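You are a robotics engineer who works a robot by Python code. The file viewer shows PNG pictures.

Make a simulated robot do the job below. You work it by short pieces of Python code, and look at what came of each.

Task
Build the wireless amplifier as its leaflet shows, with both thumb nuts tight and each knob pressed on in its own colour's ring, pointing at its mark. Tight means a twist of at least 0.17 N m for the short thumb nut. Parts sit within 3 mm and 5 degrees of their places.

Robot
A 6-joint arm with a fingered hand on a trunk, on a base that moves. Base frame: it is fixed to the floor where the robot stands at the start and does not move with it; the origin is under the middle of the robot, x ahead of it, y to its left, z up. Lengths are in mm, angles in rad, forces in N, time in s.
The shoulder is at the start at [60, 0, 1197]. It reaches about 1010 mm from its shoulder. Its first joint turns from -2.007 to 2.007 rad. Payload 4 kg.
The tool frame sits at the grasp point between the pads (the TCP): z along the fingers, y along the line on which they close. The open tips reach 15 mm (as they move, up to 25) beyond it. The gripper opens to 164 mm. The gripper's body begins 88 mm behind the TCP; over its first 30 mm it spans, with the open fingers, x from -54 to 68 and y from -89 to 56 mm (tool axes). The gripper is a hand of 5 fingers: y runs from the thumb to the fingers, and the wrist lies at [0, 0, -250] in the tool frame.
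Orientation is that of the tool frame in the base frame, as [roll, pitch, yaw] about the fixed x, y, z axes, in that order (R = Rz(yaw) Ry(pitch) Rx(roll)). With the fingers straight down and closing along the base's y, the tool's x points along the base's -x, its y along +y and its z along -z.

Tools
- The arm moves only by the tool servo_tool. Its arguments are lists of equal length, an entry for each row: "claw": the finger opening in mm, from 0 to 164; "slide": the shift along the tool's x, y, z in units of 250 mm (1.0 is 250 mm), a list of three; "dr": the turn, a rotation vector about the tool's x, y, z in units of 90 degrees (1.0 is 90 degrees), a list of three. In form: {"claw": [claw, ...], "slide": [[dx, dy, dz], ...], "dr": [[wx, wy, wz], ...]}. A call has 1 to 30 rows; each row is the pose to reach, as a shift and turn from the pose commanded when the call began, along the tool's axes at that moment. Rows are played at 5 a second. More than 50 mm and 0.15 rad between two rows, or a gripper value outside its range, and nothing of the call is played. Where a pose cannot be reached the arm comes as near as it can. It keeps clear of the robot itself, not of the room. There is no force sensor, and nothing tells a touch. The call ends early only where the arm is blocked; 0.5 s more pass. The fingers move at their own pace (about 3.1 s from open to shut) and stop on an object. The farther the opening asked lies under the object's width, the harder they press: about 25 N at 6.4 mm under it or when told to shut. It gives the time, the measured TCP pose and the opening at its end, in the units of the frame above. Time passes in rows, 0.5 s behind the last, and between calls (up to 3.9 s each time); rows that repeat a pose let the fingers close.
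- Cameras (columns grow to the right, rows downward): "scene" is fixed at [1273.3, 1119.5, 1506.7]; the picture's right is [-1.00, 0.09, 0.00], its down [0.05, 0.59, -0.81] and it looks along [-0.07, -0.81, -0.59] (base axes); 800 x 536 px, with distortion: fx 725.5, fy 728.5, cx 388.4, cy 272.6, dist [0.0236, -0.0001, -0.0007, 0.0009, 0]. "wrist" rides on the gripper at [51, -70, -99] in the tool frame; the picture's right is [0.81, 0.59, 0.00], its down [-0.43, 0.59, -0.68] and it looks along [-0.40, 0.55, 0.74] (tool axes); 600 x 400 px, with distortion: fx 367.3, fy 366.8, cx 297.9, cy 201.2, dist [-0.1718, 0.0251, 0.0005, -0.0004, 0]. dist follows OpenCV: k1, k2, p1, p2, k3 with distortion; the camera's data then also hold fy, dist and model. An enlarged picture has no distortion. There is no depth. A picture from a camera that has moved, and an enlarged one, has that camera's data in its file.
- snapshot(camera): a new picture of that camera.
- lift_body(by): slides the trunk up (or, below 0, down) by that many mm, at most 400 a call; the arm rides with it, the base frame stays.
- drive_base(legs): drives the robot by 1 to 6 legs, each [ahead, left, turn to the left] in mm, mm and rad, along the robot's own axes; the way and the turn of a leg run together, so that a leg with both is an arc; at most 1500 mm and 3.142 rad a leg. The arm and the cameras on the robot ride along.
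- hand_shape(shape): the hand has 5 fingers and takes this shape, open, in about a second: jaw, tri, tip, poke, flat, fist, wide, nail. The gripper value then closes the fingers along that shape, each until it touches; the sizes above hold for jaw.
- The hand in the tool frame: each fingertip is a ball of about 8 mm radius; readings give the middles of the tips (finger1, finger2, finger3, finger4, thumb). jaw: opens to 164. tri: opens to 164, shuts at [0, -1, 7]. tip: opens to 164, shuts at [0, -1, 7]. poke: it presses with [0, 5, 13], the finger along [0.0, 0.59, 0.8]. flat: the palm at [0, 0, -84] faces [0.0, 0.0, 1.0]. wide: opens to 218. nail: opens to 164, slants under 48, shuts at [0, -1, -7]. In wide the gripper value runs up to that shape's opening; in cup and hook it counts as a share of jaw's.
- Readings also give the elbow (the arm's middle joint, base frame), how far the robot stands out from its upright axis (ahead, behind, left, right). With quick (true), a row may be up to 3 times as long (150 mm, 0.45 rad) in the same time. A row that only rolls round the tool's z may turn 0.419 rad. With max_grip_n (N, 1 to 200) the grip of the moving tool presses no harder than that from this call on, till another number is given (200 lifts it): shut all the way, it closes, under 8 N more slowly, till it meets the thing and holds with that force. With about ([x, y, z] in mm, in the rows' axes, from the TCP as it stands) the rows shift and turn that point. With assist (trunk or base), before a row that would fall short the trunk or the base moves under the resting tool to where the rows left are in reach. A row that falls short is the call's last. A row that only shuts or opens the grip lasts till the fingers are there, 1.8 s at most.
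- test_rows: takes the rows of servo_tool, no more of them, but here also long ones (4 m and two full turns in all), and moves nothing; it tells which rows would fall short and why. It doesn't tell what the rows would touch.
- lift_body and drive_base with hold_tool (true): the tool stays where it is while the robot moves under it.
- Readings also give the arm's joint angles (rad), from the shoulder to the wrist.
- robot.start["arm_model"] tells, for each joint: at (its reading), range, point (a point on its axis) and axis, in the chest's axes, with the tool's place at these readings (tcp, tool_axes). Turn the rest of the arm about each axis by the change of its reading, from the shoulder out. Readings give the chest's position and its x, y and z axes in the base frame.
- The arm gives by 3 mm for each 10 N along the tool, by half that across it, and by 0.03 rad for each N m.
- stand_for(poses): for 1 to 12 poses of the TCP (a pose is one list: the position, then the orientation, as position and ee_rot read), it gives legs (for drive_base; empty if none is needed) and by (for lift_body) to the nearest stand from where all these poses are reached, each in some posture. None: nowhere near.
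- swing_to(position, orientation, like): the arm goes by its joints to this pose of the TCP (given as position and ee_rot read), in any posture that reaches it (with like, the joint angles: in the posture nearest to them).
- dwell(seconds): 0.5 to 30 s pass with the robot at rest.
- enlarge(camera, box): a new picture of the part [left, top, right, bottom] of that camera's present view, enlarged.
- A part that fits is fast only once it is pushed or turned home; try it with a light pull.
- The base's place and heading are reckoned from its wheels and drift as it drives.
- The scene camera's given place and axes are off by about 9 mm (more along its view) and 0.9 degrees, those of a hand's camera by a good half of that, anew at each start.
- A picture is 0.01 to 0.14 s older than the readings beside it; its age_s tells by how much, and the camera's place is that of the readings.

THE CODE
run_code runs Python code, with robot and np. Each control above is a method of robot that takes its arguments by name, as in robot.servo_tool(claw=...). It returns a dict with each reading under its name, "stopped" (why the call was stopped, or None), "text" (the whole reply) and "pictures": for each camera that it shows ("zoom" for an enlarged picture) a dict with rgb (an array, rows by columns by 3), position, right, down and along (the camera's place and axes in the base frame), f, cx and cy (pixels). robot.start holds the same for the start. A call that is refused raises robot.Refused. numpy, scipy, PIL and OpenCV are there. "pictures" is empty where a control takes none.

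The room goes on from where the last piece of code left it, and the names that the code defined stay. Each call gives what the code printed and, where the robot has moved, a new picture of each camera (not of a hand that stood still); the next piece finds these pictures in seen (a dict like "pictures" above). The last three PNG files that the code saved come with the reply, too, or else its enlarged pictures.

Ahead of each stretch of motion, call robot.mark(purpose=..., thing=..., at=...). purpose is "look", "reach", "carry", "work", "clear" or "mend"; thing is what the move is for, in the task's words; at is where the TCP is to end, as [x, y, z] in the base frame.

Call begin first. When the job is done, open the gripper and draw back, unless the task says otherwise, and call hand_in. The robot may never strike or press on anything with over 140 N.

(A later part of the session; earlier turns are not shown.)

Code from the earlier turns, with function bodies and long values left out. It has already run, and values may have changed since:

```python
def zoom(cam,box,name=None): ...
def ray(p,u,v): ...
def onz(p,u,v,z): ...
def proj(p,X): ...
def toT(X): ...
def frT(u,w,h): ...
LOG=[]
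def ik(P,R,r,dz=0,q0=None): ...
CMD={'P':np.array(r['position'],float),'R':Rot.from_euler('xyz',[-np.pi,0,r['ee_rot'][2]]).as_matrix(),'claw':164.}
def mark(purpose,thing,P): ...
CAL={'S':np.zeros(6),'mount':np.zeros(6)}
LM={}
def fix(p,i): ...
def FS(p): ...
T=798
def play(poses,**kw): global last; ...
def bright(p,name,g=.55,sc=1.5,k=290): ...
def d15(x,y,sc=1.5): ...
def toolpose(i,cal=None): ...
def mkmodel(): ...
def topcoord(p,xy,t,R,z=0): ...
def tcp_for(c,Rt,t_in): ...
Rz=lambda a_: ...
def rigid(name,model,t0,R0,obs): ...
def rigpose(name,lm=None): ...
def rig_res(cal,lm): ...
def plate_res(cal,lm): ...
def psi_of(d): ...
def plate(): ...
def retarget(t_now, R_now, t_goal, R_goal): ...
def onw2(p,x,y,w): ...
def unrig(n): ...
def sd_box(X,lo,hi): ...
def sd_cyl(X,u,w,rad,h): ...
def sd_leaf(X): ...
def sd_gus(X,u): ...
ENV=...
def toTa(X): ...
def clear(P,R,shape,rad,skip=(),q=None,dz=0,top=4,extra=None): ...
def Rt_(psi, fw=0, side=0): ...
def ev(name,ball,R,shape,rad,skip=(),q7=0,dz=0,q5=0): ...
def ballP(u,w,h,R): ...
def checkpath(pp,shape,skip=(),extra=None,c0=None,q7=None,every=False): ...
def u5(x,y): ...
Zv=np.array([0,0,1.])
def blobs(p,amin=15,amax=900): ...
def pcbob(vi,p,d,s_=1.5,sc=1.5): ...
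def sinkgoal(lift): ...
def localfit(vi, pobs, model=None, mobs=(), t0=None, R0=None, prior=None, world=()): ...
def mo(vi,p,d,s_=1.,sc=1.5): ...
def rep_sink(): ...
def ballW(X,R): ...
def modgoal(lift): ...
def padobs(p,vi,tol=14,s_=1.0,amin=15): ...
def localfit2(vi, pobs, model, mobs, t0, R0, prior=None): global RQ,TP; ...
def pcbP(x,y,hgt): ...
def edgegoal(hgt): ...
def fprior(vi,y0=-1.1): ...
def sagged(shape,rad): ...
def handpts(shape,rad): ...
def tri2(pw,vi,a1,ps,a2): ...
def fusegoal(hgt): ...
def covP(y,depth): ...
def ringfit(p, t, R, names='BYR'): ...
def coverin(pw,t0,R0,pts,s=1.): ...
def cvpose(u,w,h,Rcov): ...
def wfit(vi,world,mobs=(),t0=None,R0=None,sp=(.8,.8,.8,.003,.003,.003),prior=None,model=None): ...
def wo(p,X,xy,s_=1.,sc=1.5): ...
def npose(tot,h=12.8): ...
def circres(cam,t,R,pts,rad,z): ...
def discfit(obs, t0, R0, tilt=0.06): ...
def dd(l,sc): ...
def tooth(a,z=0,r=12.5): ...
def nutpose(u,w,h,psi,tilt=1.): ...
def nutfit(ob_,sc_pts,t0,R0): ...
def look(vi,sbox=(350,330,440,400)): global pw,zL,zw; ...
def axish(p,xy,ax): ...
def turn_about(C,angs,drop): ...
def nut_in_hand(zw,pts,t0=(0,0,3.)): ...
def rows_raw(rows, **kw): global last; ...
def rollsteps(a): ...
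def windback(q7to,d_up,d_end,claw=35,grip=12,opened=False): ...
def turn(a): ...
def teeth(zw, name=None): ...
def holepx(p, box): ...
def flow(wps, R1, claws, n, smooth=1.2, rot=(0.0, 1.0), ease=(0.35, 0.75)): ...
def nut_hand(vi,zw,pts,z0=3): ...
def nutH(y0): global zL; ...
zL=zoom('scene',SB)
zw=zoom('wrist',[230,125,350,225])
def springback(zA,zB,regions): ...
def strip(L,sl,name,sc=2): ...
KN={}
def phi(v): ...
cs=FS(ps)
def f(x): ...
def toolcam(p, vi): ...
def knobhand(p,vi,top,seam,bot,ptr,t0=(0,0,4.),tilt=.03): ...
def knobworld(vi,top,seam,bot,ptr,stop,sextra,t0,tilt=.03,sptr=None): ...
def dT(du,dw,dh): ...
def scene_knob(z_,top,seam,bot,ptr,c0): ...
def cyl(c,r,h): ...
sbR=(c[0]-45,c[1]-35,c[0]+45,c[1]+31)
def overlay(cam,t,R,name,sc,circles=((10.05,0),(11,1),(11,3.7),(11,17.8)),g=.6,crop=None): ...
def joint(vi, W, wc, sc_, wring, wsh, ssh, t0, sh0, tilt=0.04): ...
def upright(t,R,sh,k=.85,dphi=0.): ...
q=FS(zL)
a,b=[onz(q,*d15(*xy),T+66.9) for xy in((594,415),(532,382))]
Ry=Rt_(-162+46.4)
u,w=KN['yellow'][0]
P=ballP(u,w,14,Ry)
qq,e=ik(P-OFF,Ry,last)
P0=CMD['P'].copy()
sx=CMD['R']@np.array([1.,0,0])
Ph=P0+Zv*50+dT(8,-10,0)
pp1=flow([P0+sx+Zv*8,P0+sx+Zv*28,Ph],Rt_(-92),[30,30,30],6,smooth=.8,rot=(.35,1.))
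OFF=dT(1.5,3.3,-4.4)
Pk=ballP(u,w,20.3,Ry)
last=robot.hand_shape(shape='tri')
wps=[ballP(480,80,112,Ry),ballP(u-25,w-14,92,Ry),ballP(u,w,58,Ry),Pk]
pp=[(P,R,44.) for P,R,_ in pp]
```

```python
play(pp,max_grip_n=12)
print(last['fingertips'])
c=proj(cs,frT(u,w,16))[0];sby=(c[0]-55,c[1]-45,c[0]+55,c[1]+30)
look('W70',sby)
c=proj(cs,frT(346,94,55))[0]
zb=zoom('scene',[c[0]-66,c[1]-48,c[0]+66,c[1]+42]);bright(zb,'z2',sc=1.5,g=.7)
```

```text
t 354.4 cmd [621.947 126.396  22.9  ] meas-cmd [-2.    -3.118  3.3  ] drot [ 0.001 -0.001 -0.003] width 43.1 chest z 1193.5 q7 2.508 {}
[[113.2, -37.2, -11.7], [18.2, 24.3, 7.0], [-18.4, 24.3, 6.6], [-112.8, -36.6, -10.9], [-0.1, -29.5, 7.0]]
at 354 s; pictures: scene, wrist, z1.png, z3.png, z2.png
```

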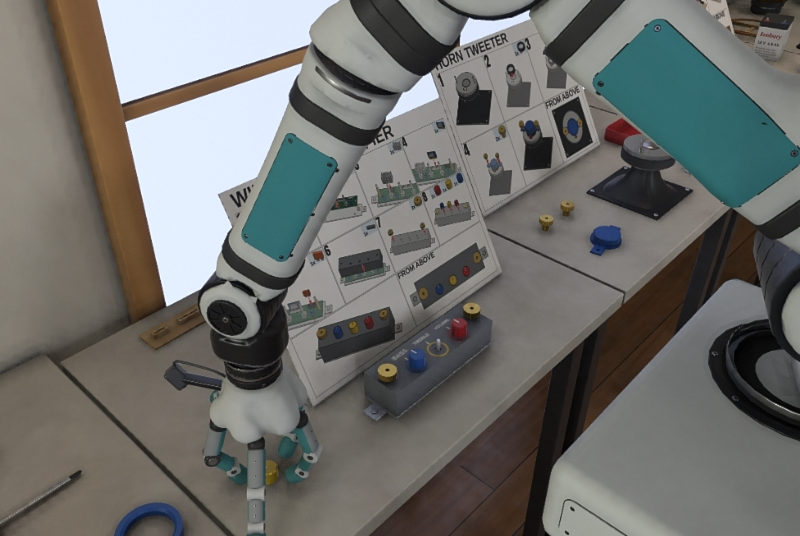

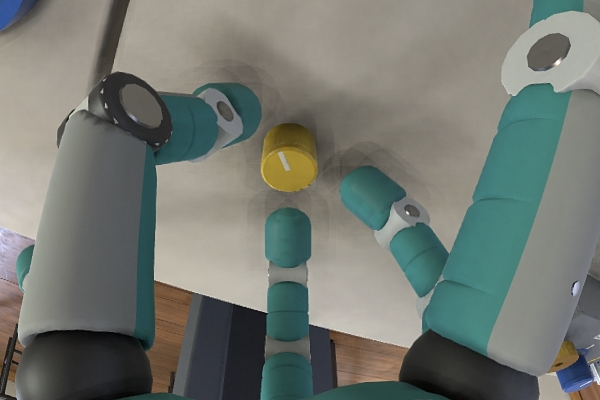

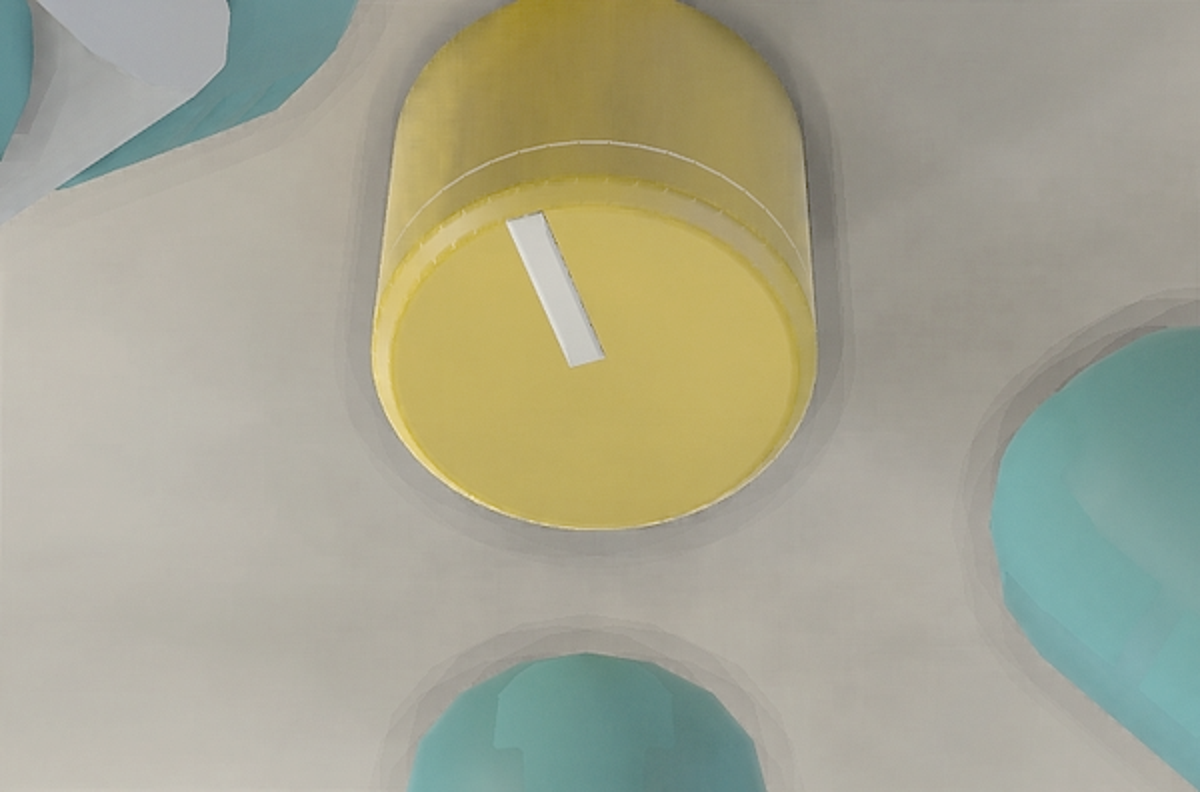

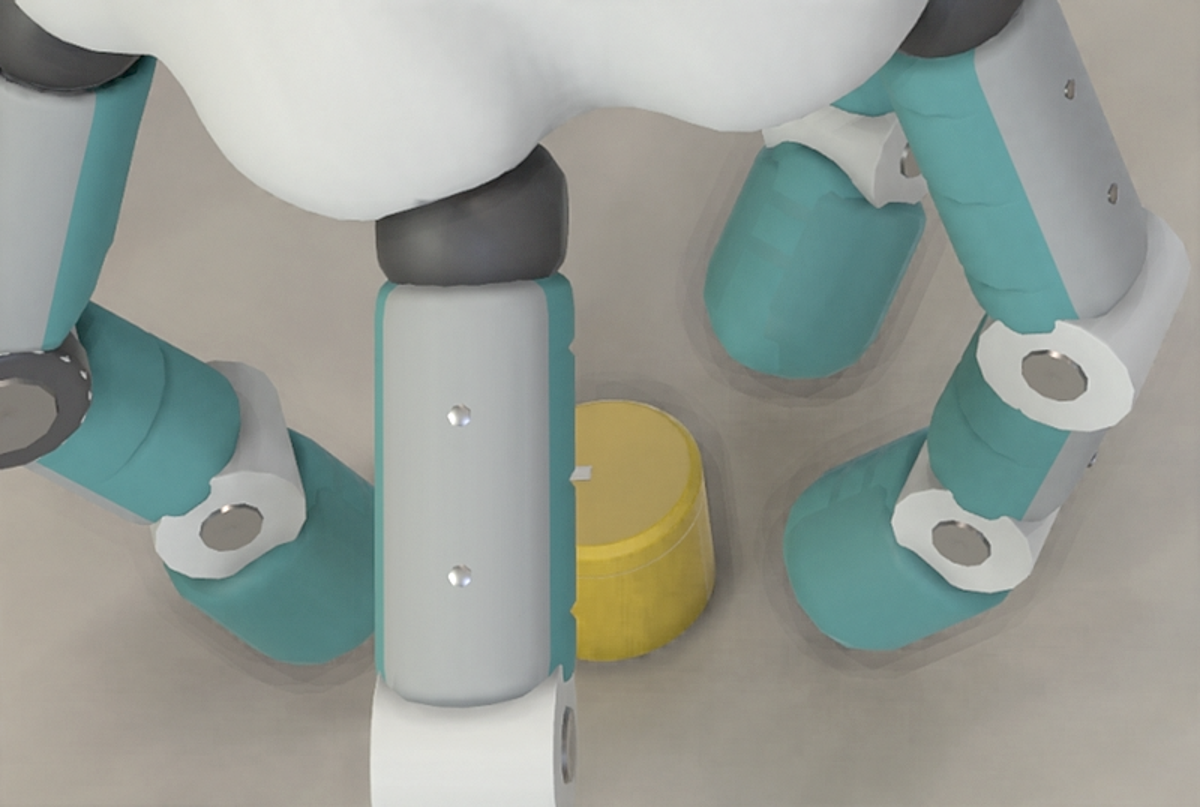

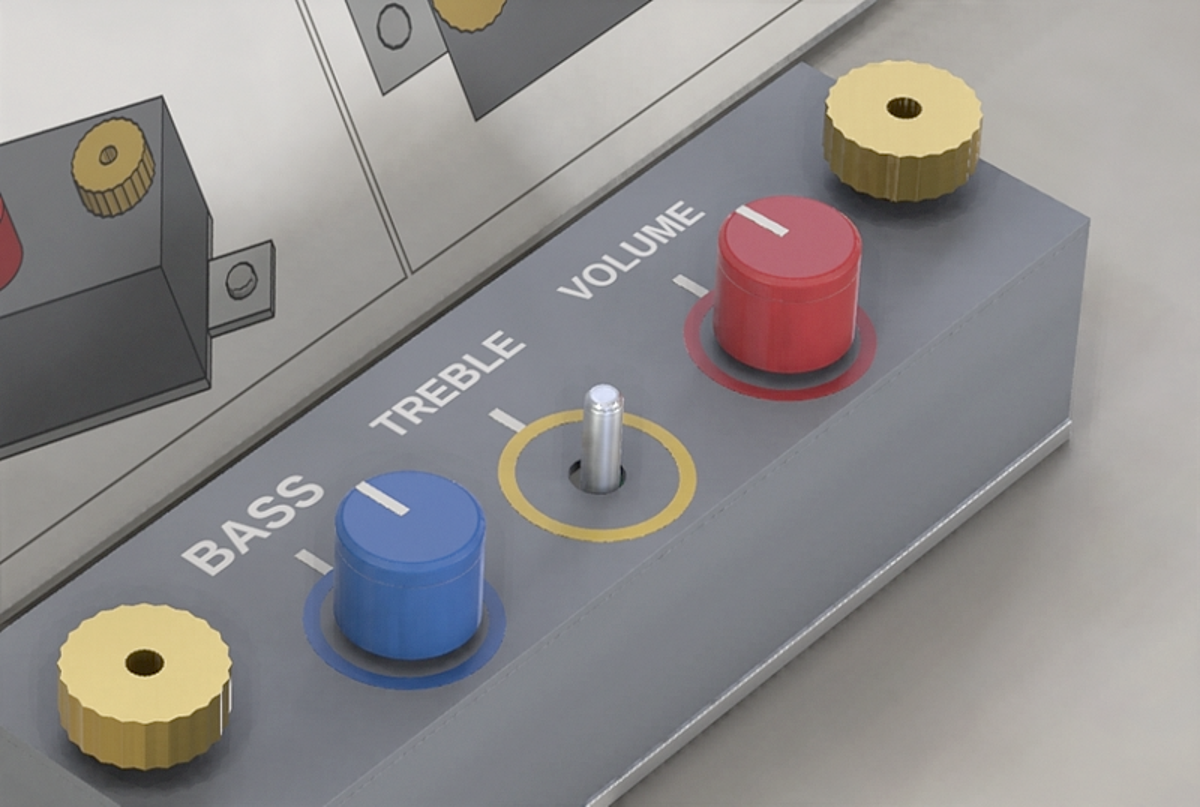

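```python
t,R,v=knobhand(zw,'W70',[(391,368),(420,286),(480,234),(595,204),(690,223),(770,290),(797,370),(740,480),(595,528),(450,478)],[(400,240),(450,186),(520,152),(592,142),(665,152),(740,189),(795,247)],[(450,38),(500,8),(700,10),(750,43)],[(506,221),(542,211),(606,357),(570,367)],t0=(0,0,8),tilt=.005)
tt,Rt=toolpose('W70');print(toT(tt+Rt@t),phi(Rt@v),toT(tt))
q=FS(zb);LM['shY']=onz(q,*d15(603,393),T+62.9);print('shY',toT(LM['shY']))
for l in LOG:
    if 55<l['t']<125 and l['width']<22: print(l['t'],l['width'],np.array(l['fingertips'])[[1,2,4]].tolist())
```

```text
res [ 0.5 -0.  -0.2 -1.6 -1.3  0.4  0.6 -1.6 -1.1 -0.3  0.8  0.  -0.7 -0.   0.6  0.6  0.4 -0.5 -0.   0.8  0.3  0.5  0.6] sd [0.13 0.17 0.3 ] [0.23 0.23]
t [ 0.74 -0.17  7.04] tilt [ 0.13 -0.    0.  ] ptr ang -72.59 -73.13 len 9.15 9.94
[620.606 122.493  19.003] 42.89995666319129 [620.773 121.755  26.041]
shY [346.583  94.851  62.9  ]
57.8 21.5 [[9.5, 13.7, 6.1], [-9.0, 14.5, 6.1], [0.1, -18.4, 5.6]]
59.1 20.7 [[9.5, 13.7, 6.1], [-9.0, 14.5, 6.1], [0.0, -18.4, 5.7]]
65.6 20.7 [[11.4, 14.7, 5.8], [-9.5, 12.6, 6.4], [-0.5, -19.0, 6.6]]
66.4 20.7 [[11.4, 14.7, 5.8], [-9.5, 12.6, 6.4], [-0.5, -19.0, 6.6]]
68.5 21.7 [[11.9, 13.1, 5.3], [-7.2, 12.9, 4.4], [-0.5, -19.0, 6.6]]
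69.6 21.3 [[10.1, 12.7, 5.9], [-7.3, 12.6, 4.8], [-0.5, -19.0, 6.6]]
75.1 3.8 [[7.2, 6.6, 6.1], [-6.3, 5.8, 5.6], [-0.6, -7.7, 5.9]]
78.5 20.1 [[11.0, 15.4, 6.3], [-10.5, 16.1, 6.9], [-0.1, -17.8, 6.6]]
79.1 19.6 [[11.0, 15.4, 6.3], [-10.5, 16.1, 6.9], [-0.1, -17.8, 6.6]]
88.3 1.2 [[6.9, 8.1, 8.0], [-7.0, 8.3, 6.3], [0.8, -9.3, 7.2]]
89.8 1.9 [[5.6, 8.0, 7.3], [-7.0, 8.3, 6.3], [0.8, -9.3, 7.2]]
95.9 0.6 [[5.1, 6.9, 7.7], [-6.9, 6.7, 6.9], [0.8, -9.3, 7.2]]
96.9 0.6 [[5.1, 6.9, 7.7], [-6.9, 6.7, 6.9], [0.8, -9.3, 7.2]]
98.6 1.0 [[5.1, 6.9, 7.7], [-7.1, 7.1, 6.3], [0.8, -9.3, 7.2]]
100.5 1.8 [[5.6, 5.7, 6.3], [-5.0, 5.9, 6.3], [0.8, -9.3, 7.2]]
102.0 1.8 [[5.6, 5.7, 6.3], [-5.0, 5.9, 6.3], [0.8, -9.3, 7.2]]
111.6 3.9 [[5.4, 7.0, 7.2], [-6.7, 6.9, 7.0], [-0.1, -9.5, 6.1]]
113.1 3.4 [[5.4, 7.0, 7.2], [-7.3, 8.8, 6.5], [-0.1, -9.5, 6.1]]
117.9 3.4 [[5.4, 7.0, 7.2], [-6.0, 8.0, 7.1], [-0.3, -8.2, 5.7]]
119.3 3.8 [[6.7, 7.3, 6.0], [-6.4, 6.8, 7.2], [-0.3, -8.2, 5.7]]
120.8 4.1 [[6.7, 7.3, 6.0], [-5.7, 6.3, 6.1], [-0.3, -8.2, 5.7]]
122.5 4.8 [[6.7, 7.3, 6.0], [-5.4, 7.7, 6.2], [0.7, -7.3, 4.3]]
at 354 s; pictures: none, as the robot has not moved
```

```python
d=CMD['R']@np.array([.6,0,5.2])
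rows_raw([(38,d*.5,0),(31,d,0),(0,d,0)],max_grip_n=14)
look('W71',sby)
```

```text
t 356.4 stopped None meas-cmd [-2.1 -3.7  4.3] drot [ 0.001 -0.001 -0.003] w 18.6 q7 2.506 r [115.9  16.2  16.2 113.1  16.3] z [-9.6  6.1  6.8 -5.4  5.8] ang [0. 0. 5. 0. 2.]
at 356 s; pictures: scene, wrist, z1.png, z3.png
```

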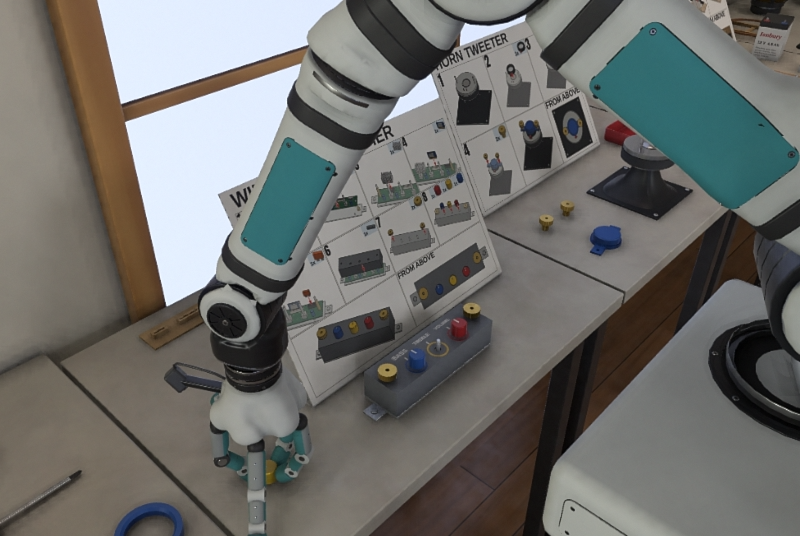

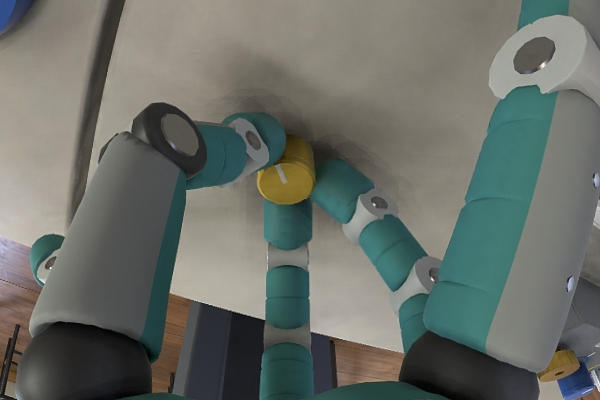

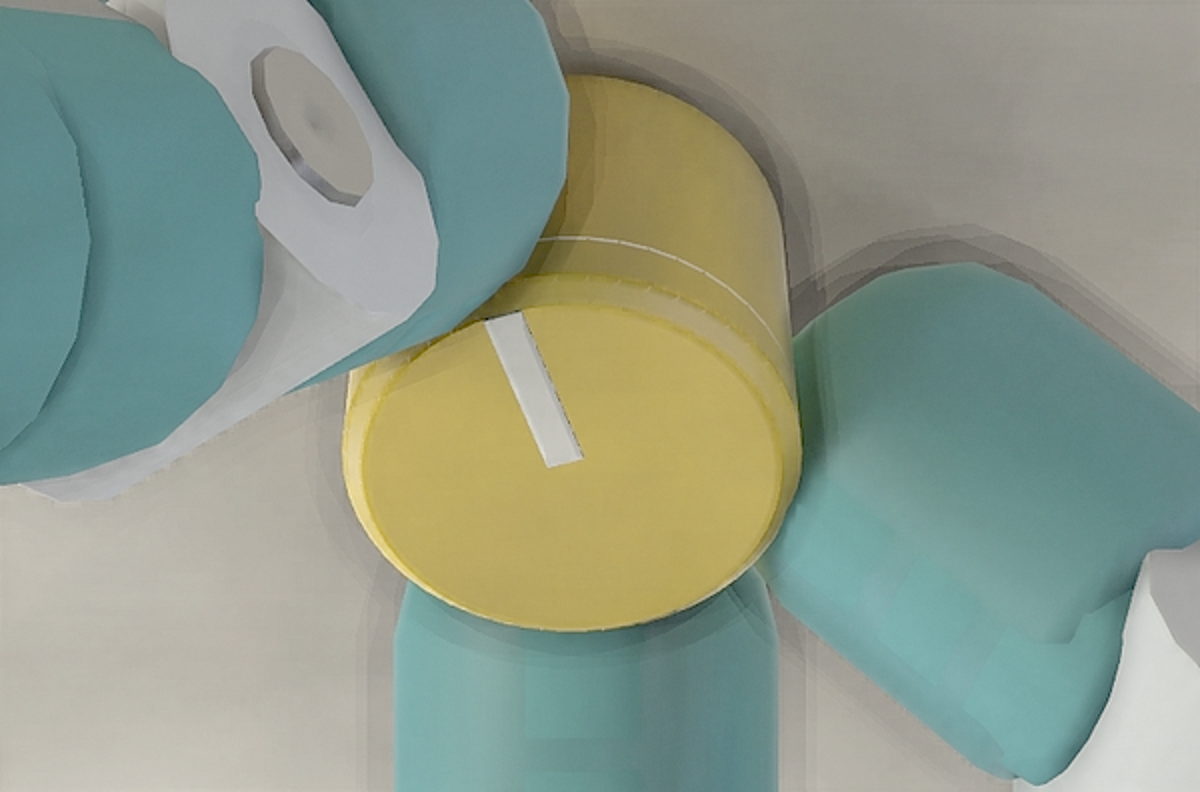

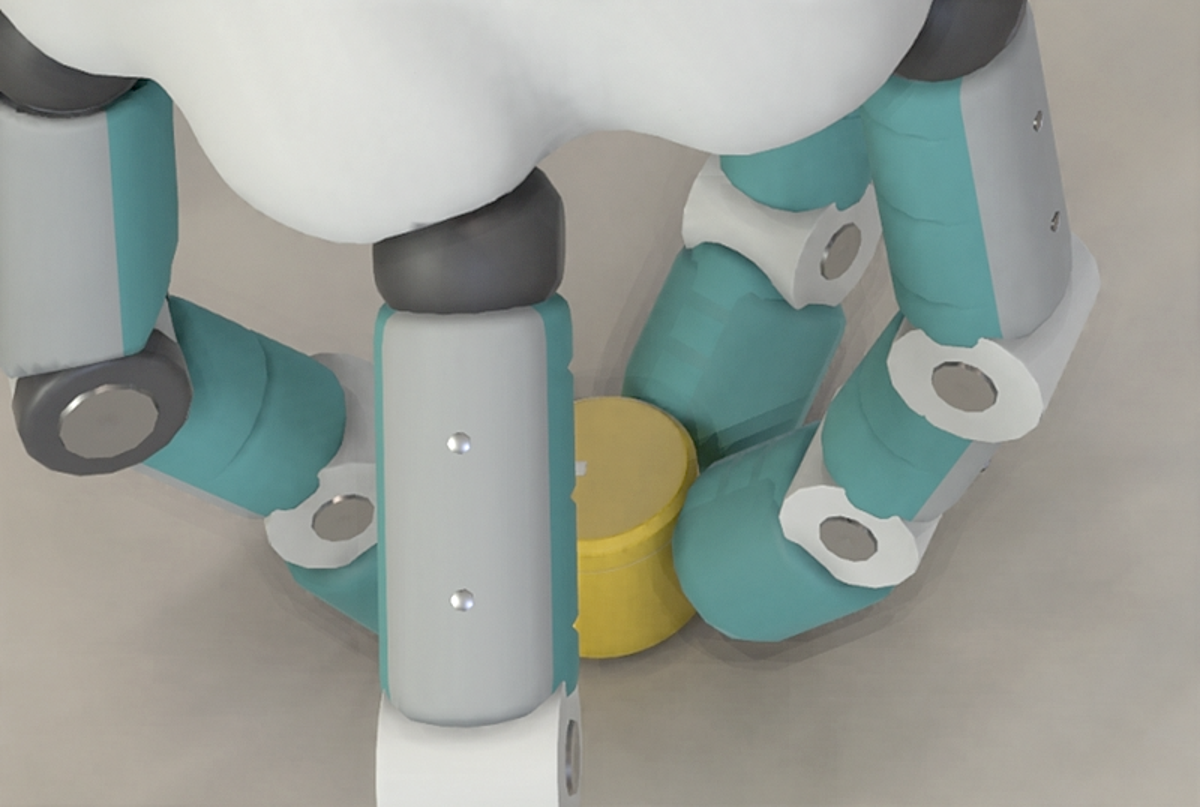

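```python
t,R,v=knobhand(zw,'W71',[(363,465),(392,385),(570,305),(670,325),(750,382),(782,468),(725,585),(575,630),(425,585)],[(540,240),(580,238),(650,251),(720,285),(772,338)],[(575,75),(640,82),(710,115),(760,167)],[(485,321),(521,311),(583,458),(548,467)],t0=(0,0,1.),tilt=.04)
tt,Rt=toolpose('W71');php=phi(Rt@v);print(toT(tt+Rt@t),php,toT(tt))
tni=t+np.array([0,0,-.6]);Rni=R.copy()
sY=toT(LM['shY']);sY[:2]=(346.65,94.7)
OFF=dT(1.3,3.6,-4.7)
psiY=-115.6-(89.5-php)
Pg,Rg=nutpose(sY[0],sY[1],83.6,psiY,tilt=.8);print('psi',psiY)
P0=CMD['P'].copy()
wps=[P0+Zv*45+dT(0,-6,0),ballP(575,88,95,Rg),ballP(400,82,106,Rg),Pg+Zv*20,Pg]
pp=flow(wps,Rg,[0]*5,18,smooth=1.0,rot=(.25,.9))
kY=ENV.pop('yellow')
checkpath([(P,R,18) for P,R,_ in pp],'tri',skip=('table','shB','shR'),extra=np.array([[0,0,8.,11.]]),c0=18,every=True)
```

```text
res [-0.1 -0.3 -1.2 -1.4 -0.1 -0.3 -0.2 -0.8  1.3 -0.6  0.7  0.9  1.3  0.2 -0.5 -1.1  0.2  0.8  0.2 -0.5] sd [0.15 0.2  0.32] [0.51 0.38]
t [-0.4  -0.25 -0.05] tilt [-0.14 -0.58  0.  ] ptr ang -71.42 -71.75 len 9.01 9.9
[620.675 122.737  21.933] 44.17045083942891 [620.278 122.995  21.88 ]
psi -160.92954916057107
max step 23.4 0.072
0 [620. 123.  28.] 18 [-0.48  0.78  0.    1.87  0.    0.48  2.51] 0.0 (75.8, 'leaflet', '20')
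1 [620. 121.  42.] 18 [-0.48  0.75  0.    1.89  0.    0.5   2.51] 0.0 (81.9, 'leaflet', '20')
2 [617. 117.  60.] 18 [-0.48  0.7   0.    1.92  0.    0.52  2.51] 0.0 (80.3, 'leaflet', '12')
3 [607. 109.  77.] 18 [-0.47  0.64  0.    1.97  0.    0.53  2.5 ] 0.0 (68.7, 'leaflet', '12')
4 [591.  98.  90.] 18 [-0.45  0.58  0.    2.03  0.    0.53  2.5 ] 0.0 (50.9, 'leaflet', '12')
5 [573.  91.  99.] 18 [-0.42  0.53  0.    2.08 -0.    0.52  2.54] 0.0 (29.3, 'leaflet', '12')
6 [551.  87. 104.] 18 [-0.38  0.5   0.    2.12 -0.    0.51  2.57] 0.0 (17.9, 'leaflet', '12')
7 [528.  86. 105.] 18 [-0.33  0.48  0.    2.15 -0.    0.5   2.6 ] 0.0 (21.5, 'leaflet', '12')
8 [504.  86. 106.] 18 [-0.28  0.47  0.    2.18 -0.    0.49  2.62] 0.0 (25.9, 'leaflet', '12')
9 [481.  85. 108.] 18 [-0.23  0.45  0.    2.2  -0.01  0.49  2.64] 0.0 (30.7, 'leaflet', '12')
10 [457.  84. 109.] 18 [-0.17  0.44  0.    2.22 -0.01  0.48  2.66] 0.0 (33.3, 'nut1', 'held')
11 [434.  83. 111.] 18 [-0.11  0.42  0.    2.24 -0.01  0.48  2.67] 0.0 (31.9, 'nut1', 'held')
12 [411.  83. 112.] 18 [-0.06  0.42  0.    2.24 -0.01  0.48  2.69] 0.0 (27.8, 'knobB', 'held')
13 [388.  85. 110.] 18 [-0.    0.42  0.    2.24 -0.01  0.47  2.7 ] 0.0 (24.4, 'knobB', 'held')
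14 [366.  90. 106.] 18 [ 0.05  0.44  0.    2.22 -0.01  0.47  2.72] 0.0 (23.3, 'knobB', 'held')
15 [351.  93.  98.] 18 [ 0.09  0.47  0.    2.21 -0.01  0.46  2.75] 0.0 (16.2, 'shY', 'held')
16 [346.  95.  89.] 18 [ 0.1   0.5   0.    2.2  -0.01  0.44  2.73] 0.0 (7.0, 'shY', 'held')
17 [346.  95.  83.] 18 [ 0.1   0.51  0.    2.2  -0.01  0.43  2.73] 0.0 (1.0, 'shY', 'held')
rows 18 worst [((1.0, 'shY', 'held'), 17), ((7.0, 'shY', 'held'), 16), ((16.2, 'shY', 'held'), 15)] end q [ 0.1   0.51  0.    2.2  -0.01  0.43  2.73]
at 356 s; pictures: none, as the robot has not moved
```

```python
Pg=Pg+Zv*.5
wps=[P0+Zv*45+dT(0,-6,0),ballP(575,86,95,Rg),ballP(400,82,106,Rg),Pg+Zv*20,Pg]
pp=flow(wps,Rg,[0]*5,18,smooth=1.0,rot=(.25,.9))
mark('carry','yellow knob',Pg-OFF-Zv*17)
play(pp,max_grip_n=25)
print(last['fingertips'])
c=proj(cs,frT(sY[0],sY[1],66))[0];sbY=(c[0]-45,c[1]-35,c[0]+45,c[1]+31)
look('W72',sbY)
```

```text
max step 23.5 0.072
t 360.4 cmd [347.483  98.202  78.75 ] meas-cmd [-2.942 -4.118  3.95 ] drot [0.002 0.002 0.001] width 19.6 chest z 1195.3 q7 2.735 {}
[[96.2, -30.9, 1.5], [8.9, 12.1, 5.2], [-9.0, 13.1, 6.4], [-90.5, -29.0, 4.8], [0.5, -14.7, 4.1]]
at 360 s; pictures: scene, wrist, z1.png, z3.png
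```

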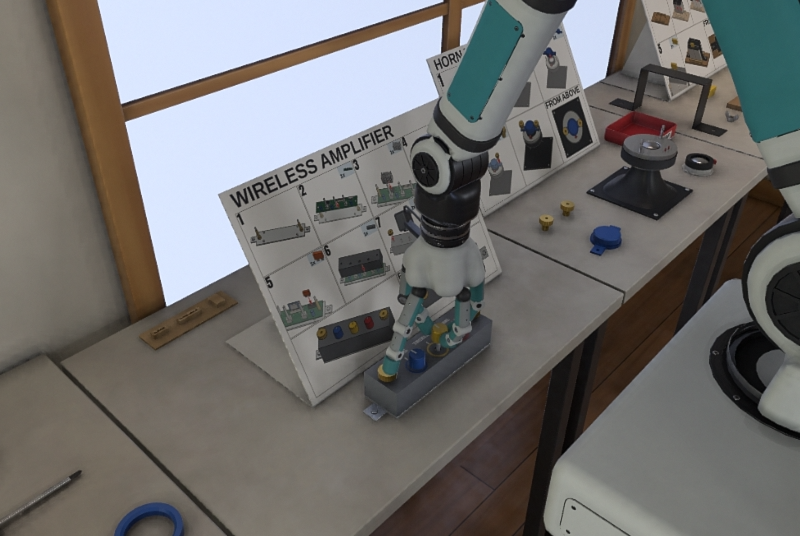

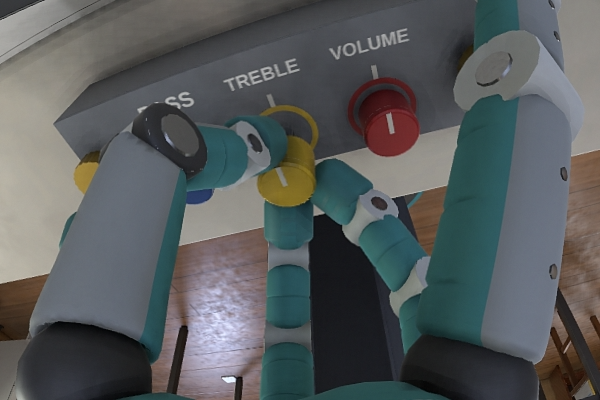

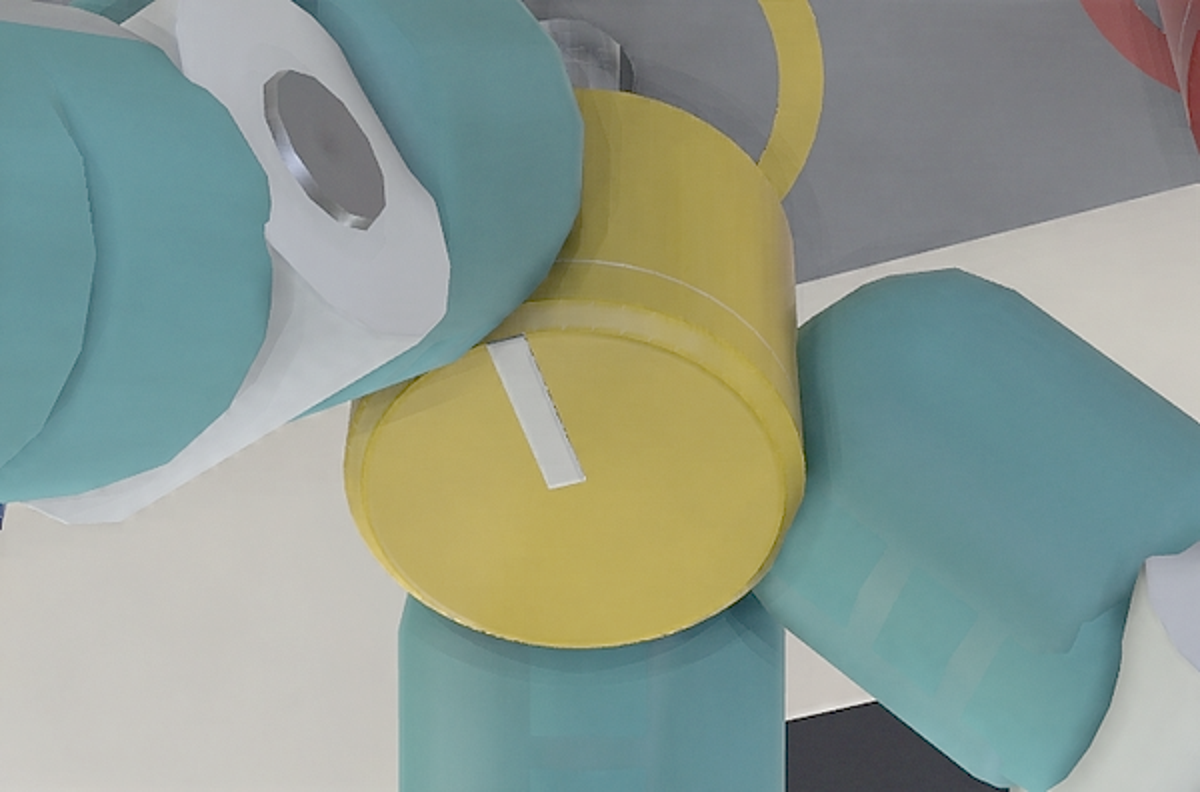

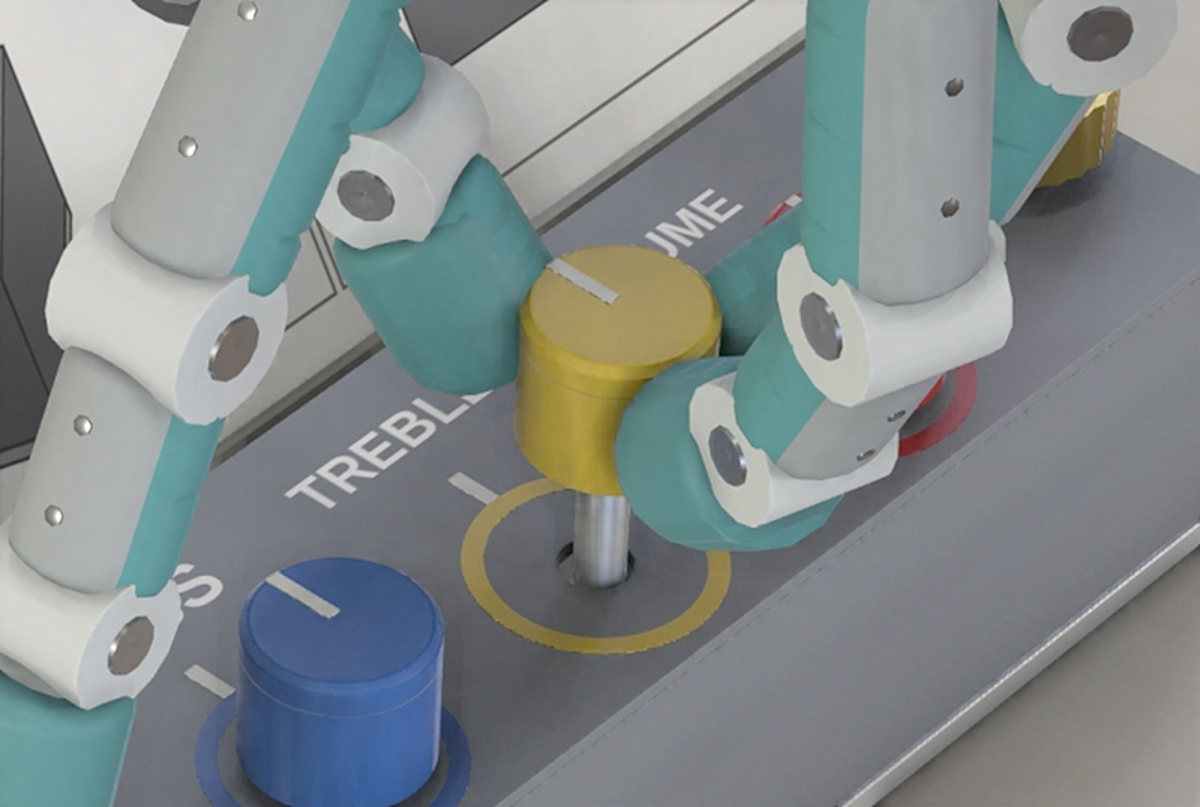

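```python
for l in LOG:
    F=np.array(l['fingertips']);r_=np.hypot(F[:,0],F[:,1])
    if (r_[0]>r_[1]+15 or r_[3]>r_[2]+15): print(l['t'],l['width'],r_.round(0),F[[0,3],2],l['text'][:0])
tt,Rt=toolpose('W72')
for f in last['fingertips']: print(toT(tt+Rt@np.array(f)).round(1))
c=proj(cs,frT(425,100,70))[0]
zb=zoom('scene',[c[0]-45,c[1]-35,c[0]+45,c[1]+31]);bright(zb,'z2',sc=1.5,g=.7)
za=zoom('wrist',[210,45,330,125]);bright(za,'z1',sc=2,g=.7)
zc=zoom('wrist',[310,20,460,120]);bright(zc,'z3',sc=2,g=.7)
for nm,z_ in(('a',za),('c',zc)):
    q=fix(z_,'W72');print(nm,{k:((proj(q,LM[k])[0]+.5)*2-.5).round(0).tolist() for k in['Tt','Tb','E2t','E2b','mYo','Vt','Vb','Et','mRo']})
```

```text
11.9 164.1 [114.  90.  90. 115.  91.] [-8.6 -8. ] 
15.7 82.7 [119.  49.  49. 119.  49.] [-11.7 -11.8] 
17.6 78.4 [119.  47.  47. 119.  47.] [-11.7 -11.8] 
20.0 46.9 [110.  28.  28. 113.  24.] [-2.2 -5.8] 
25.0 99.5 [119.  57.  58. 119.  58.] [-11.2 -11.7] 
26.0 109.0 [119.  63.  63. 119.  63.] [-11.2 -11.7] 
55.1 41.8 [114.  29.  29. 118.  29.] [ -6.4 -10.5] 
57.8 21.5 [105.  17.  17. 104.  18.] [-1.1  0.8] 
59.1 20.7 [ 94.  17.  17. 100.  18.] [4.3 2.6] 
65.6 20.7 [ 94.  19.  16. 100.  19.] [4.3 2.6] 
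66.4 20.7 [ 94.  19.  16. 100.  19.] [4.3 2.6] 
68.5 21.7 [ 94.  18.  15. 100.  19.] [4.3 2.6] 
69.6 21.3 [ 94.  16.  15. 100.  19.] [4.3 2.6] 
71.1 32.4 [ 98.  23.  21. 103.  24.] [3.3 0.6] 
75.1 3.8 [118.  10.   9. 117.   8.] [-9.7 -9. ] 
78.5 20.1 [107.  19.  19. 109.  18.] [-1.2 -3.2] 
79.1 19.6 [102.  19.  19. 109.  18.] [ 1.  -3.2] 
81.2 33.4 [117.  25.  25. 119.  25.] [ -8.9 -11.1] 
85.8 24.4 [117.  20.  20. 119.  19.] [-10.6 -11.1] 
88.3 1.2 [111.  11.  11. 113.   9.] [-3.8 -6.2] 
89.8 1.9 [100.  10.  11.  99.   9.] [2.3 2. ] 
95.9 0.6 [94.  9. 10. 94.  9.] [5.4 4.8] 
96.9 0.6 [94.  9. 10. 94.  9.] [5.4 4.8] 
98.6 1.0 [94.  9. 10. 94.  9.] [5.4 4.8] 
100.5 1.8 [94.  8.  8. 94.  9.] [5.1 4.8] 
102.0 1.8 [94.  8.  8. 94.  9.] [5.1 4.8] 
104.1 23.2 [116.  19.  21. 117.  20.] [ -8.4 -11.4] 
109.4 23.6 [116.  19.  21. 119.  20.] [ -7.7 -10.2] 
111.6 3.9 [114.   9.  10. 113.  10.] [-6.5 -6. ] 
113.1 3.4 [ 94.   9.  11. 103.  10.] [5.1 0.7] 
117.9 3.4 [ 94.   9.  10. 103.   8.] [5.3 0.7] 
119.3 3.8 [ 94.  10.   9. 103.   8.] [5.3 0.7] 
120.8 4.1 [ 94.  10.   8. 103.   8.] [5.3 0.7] 
122.5 4.8 [ 94.  10.   9. 103.   7.] [5.3 0.7] 
125.2 50.7 [119.  34.  34. 117.  34.] [-11.2  -9.8] 
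350.2 156.3 [111.  88.  88. 113.  89.] [-4.8 -7.1] 
354.4 43.1 [119.  30.  30. 119.  30.] [-11.7 -10.9] 
356.4 18.6 [116.  16.  16. 113.  16.] [-9.6 -5.4] 
360.4 19.6 [101.  15.  16.  95.  15.] [1.5 4.8] 
[264.8 155.3  82.6]
[333.3  86.3  77.7]
[349.9  79.5  76.3]
[440.7  92.7  77.1]
[350.  108.9  78.8]
a {'Tt': [181.0, 338.0], 'Tb': [269.0, 437.0], 'E2t': [871.0, 125.0], 'E2b': [904.0, 236.0], 'mYo': [616.0, 482.0], 'Vt': [1180.0, 27.0], 'Vb': [1247.0, 129.0], 'Et': [1950.0, -216.0], 'mRo': [1604.0, 186.0]}
c {'Tt': [-557.0, 488.0], 'Tb': [-491.0, 562.0], 'E2t': [-43.0, 330.0], 'E2b': [-18.0, 413.0], 'mYo': [-233.0, 596.0], 'Vt': [187.0, 256.0], 'Vb': [237.0, 333.0], 'Et': [761.0, 75.0], 'mRo': [503.0, 375.0]}
at 360 s; pictures: z2.png, z1.png, z3.png
```

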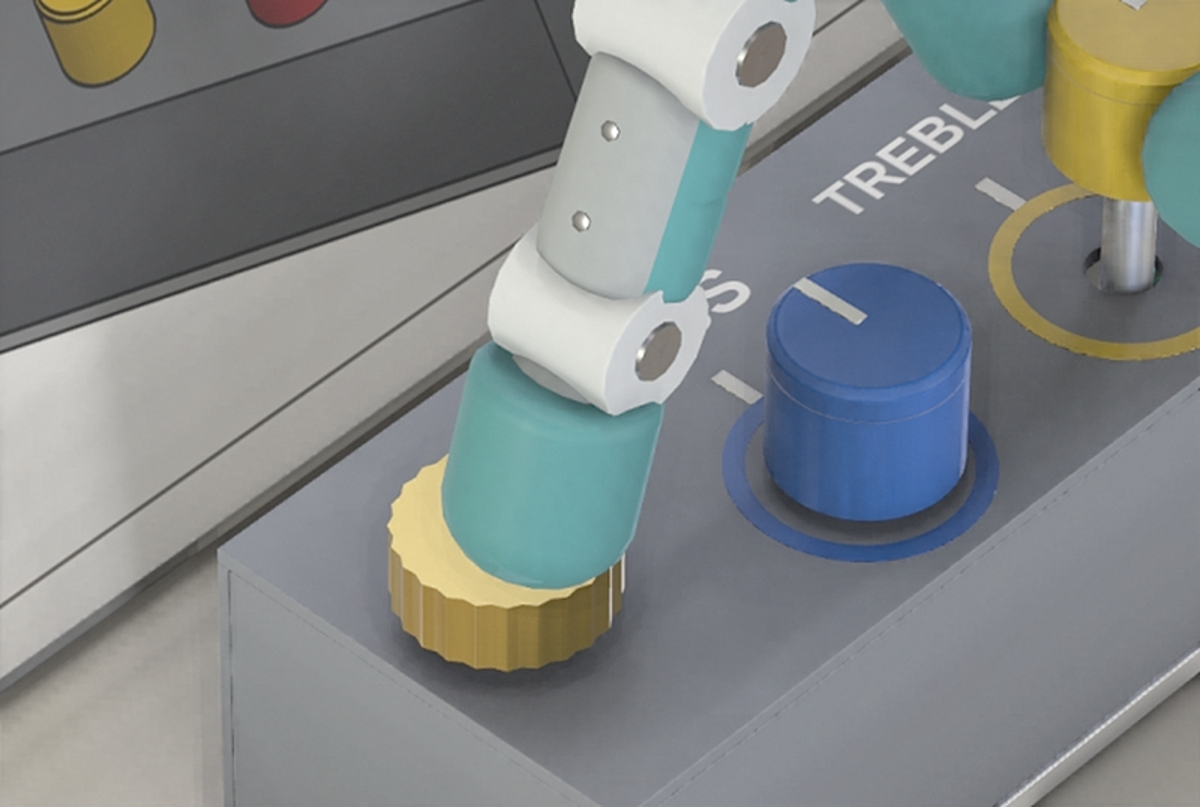

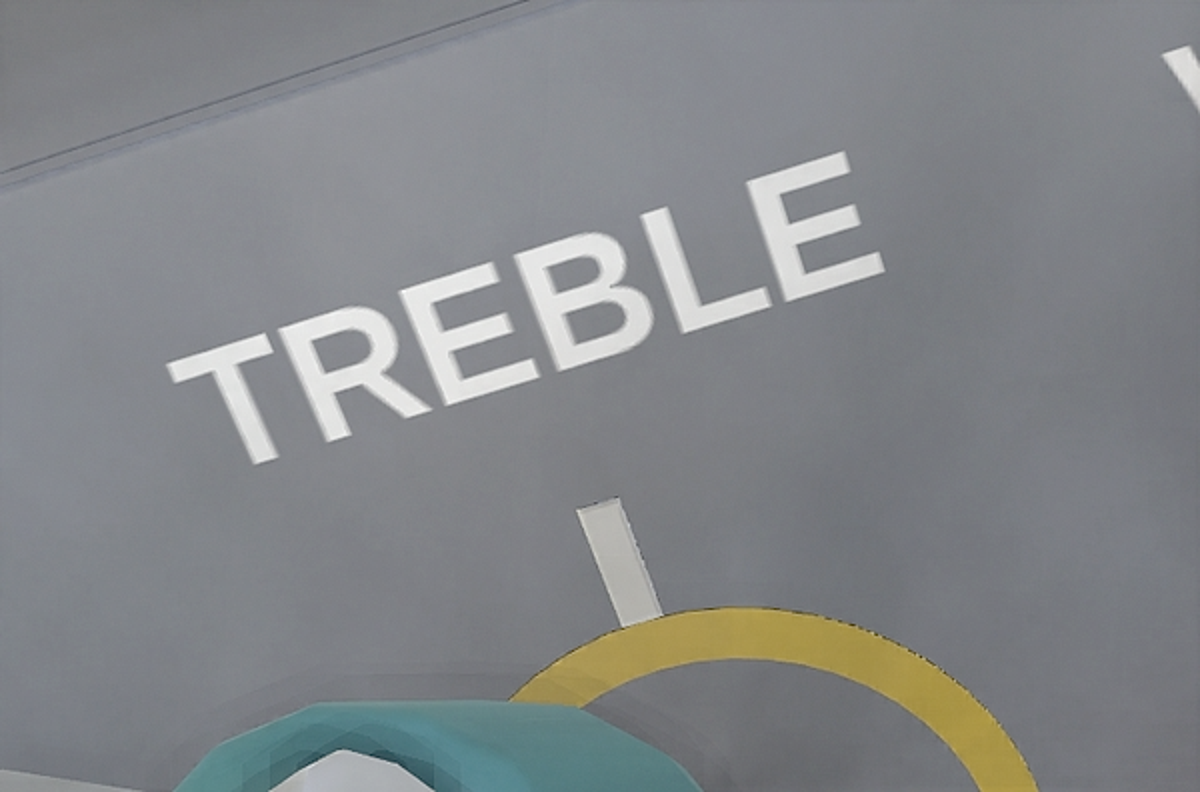

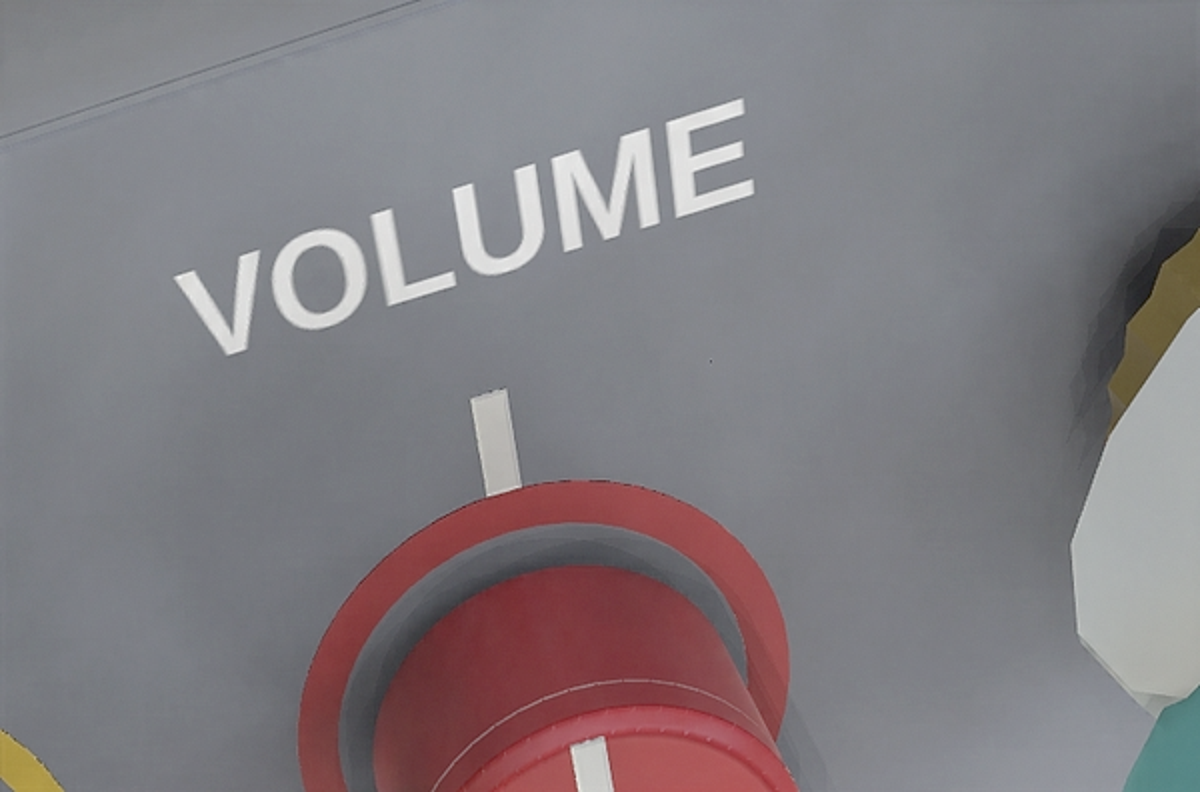

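```python
W=[wo(za,LM['Tt'],(165,365),1,2),wo(za,LM['Tb'],(254,465),1.5,2),wo(za,LM['E2t'],(845,151),1.5,2),wo(za,LM['E2b'],(886,272),2.5,2),wo(za,LM['mYo'],(597,503),1,2),
   wo(zc,LM['Vt'],(174,277),1,2),wo(zc,LM['Vb'],(227,356),2,2),wo(zc,LM['Et'],(743,98),1,2),wo(zc,LM['mRo'],(488,394),1,2)]
CAL['W72']=np.zeros(6)
t,R,sh=joint('W72',W,[(zw,[(362,480),(395,405),(560,330),(660,346),(745,400),(785,495),(728,602),(580,646),(425,598)],10.05,0,.1),(zw,[(555,262),(590,261),(660,275),(725,308),(778,362)],11,3.7,.1),(zw,[(580,88),(650,97),(720,130),(765,175)],11,17.8,.1)],
 [([(529,303),(555,262),(620,246),(685,266),(712,308),(685,347),(620,365),(555,346)],10.05,0,.15),([(525,358),(570,390),(620,400)],11,3.7,.15),([(520,450),(550,480),(580,492),(615,495)],11,17.8,.15)],
 [(za,[(520,692),(680,611),(760,607),(900,647),(1000,735)],'ringY',15),(za,[(590,700),(740,659),(860,688),(950,755)],'ringY',12.5),(zw,[(824,70),(805,160)],'ringY',15),(zw,[(778,80),(770,145)],'ringY',12.5)],[],[(602,505),(601,560)],frT(346,94.5,83.5),sY[:2])
cw=fix(zw,'W72')
def onp(cam,xy):
    o,d=ray(cam,*xy);return o+d*((t-o)@R[:,2])/(d@R[:,2])
X=[onp(cw,xy) for xy in dd([(486,345),(524,335),(586,481),(550,489)],2)];print('pointer',phi((X[0]+X[1]-X[2]-X[3])/2),phi((X[0]+X[1])/2-t))
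Y=[onp(FS(zL),xy) for xy in dd([(553,263),(614,299)],1.5)];print('scene pointer',phi(Y[0]-Y[1]))
tt,Rt=toolpose('W72');print('tool',toT(tt),'finger4',toT(tt+Rt@np.array(last['fingertips'][3])))
o,d=ray(cw,*d15(621,60,2));n=np.cross(d,Zv);n/=np.linalg.norm(n);print('shaft edge distance in the wrist view',(frT(*sh,50)-o)@n)
```

```text
res [-0.4 -1.1 -0.7  0.5 -0.1 -0.4  0.3  0.7 -0.3 -0.4 -0.2 -0.4 -0.2 -0.6  1.3 -0.1  0.  -1.1  0.7  0.8 -0.1 -0.4 -0.4 -0.6  1.1 -1.   0.6 -0.3  0.3 -1.7 -0.7
 -1.  -1.  -0.4  1.1 -0.1  0.5  0.3  1.1  0.6 -0.3 -0.7  0.9  1.3  0.9 -0.  -1.6 -1.5 -0.7  0.   0.3 -3.8 -3.1 -1.7  1.3  0.5  0.7 -0.4  1.2  1.3 -0.6 -0.5
  1.   1.1  0.8 -0.   0.3  0.5 -0.   0.   1.   0.2  0.5  1.1  1.  -1.3]
view [-0.45 -1.33 -0.83] [ 1.9 -0.3 -1.9] sd [0.08 0.09 0.09] [0.39 0.27]
top [345.36  94.79  82.84] bottom [344.97  95.14  65.05] lean [ 1.25 -1.13] shaft [346.55  94.57]
pointer 89.73603864628043 89.23718934717394
scene pointer 89.22489811843128
tool [344.789  95.344  82.127] finger4 [439.758  93.476  76.504]
shaft edge distance in the wrist view 3.206187516531449
at 360 s; pictures: none, as the robot has not moved
```

```python
P1,R1=upright(t,R,sh,k=1.2,dphi=0.)
f4=tt+Rt@np.array(last['fingertips'][3]);dR=R1@CMD['R'].T
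print(toT(P1)-toT(CMD['P']),'finger 4 then',toT(P1-(CMD['P']-tt)+dR@(f4-tt)))
play([(P1-Zv*.2,R1,0),(P1-Zv*1.5,R1,0),(P1-Zv*3.8,R1,0),(P1-Zv*5.9,R1,0)])
print(last['fingertips'])
c=proj(cs,frT(390,97,66))[0];sbW=(c[0]-54,c[1]-42,c[0]+54,c[1]+33)
look('W73',sbW)
```

```text
[ 1.223 -0.246 -0.015] finger 4 then [441.096  93.127  79.031]
t 361.4 cmd [348.707  97.955  72.835] meas-cmd [ 0.089 -3.239  3.865] drot [0.    0.004 0.003] width 19.6 chest z 1195.3 q7 2.688 {}
[[96.2, -30.9, 1.5], [8.9, 12.1, 5.2], [-9.0, 13.1, 6.4], [-90.5, -29.0, 4.8], [0.5, -14.7, 4.1]]
at 361 s; pictures: scene, wrist, z1.png, z3.png
```

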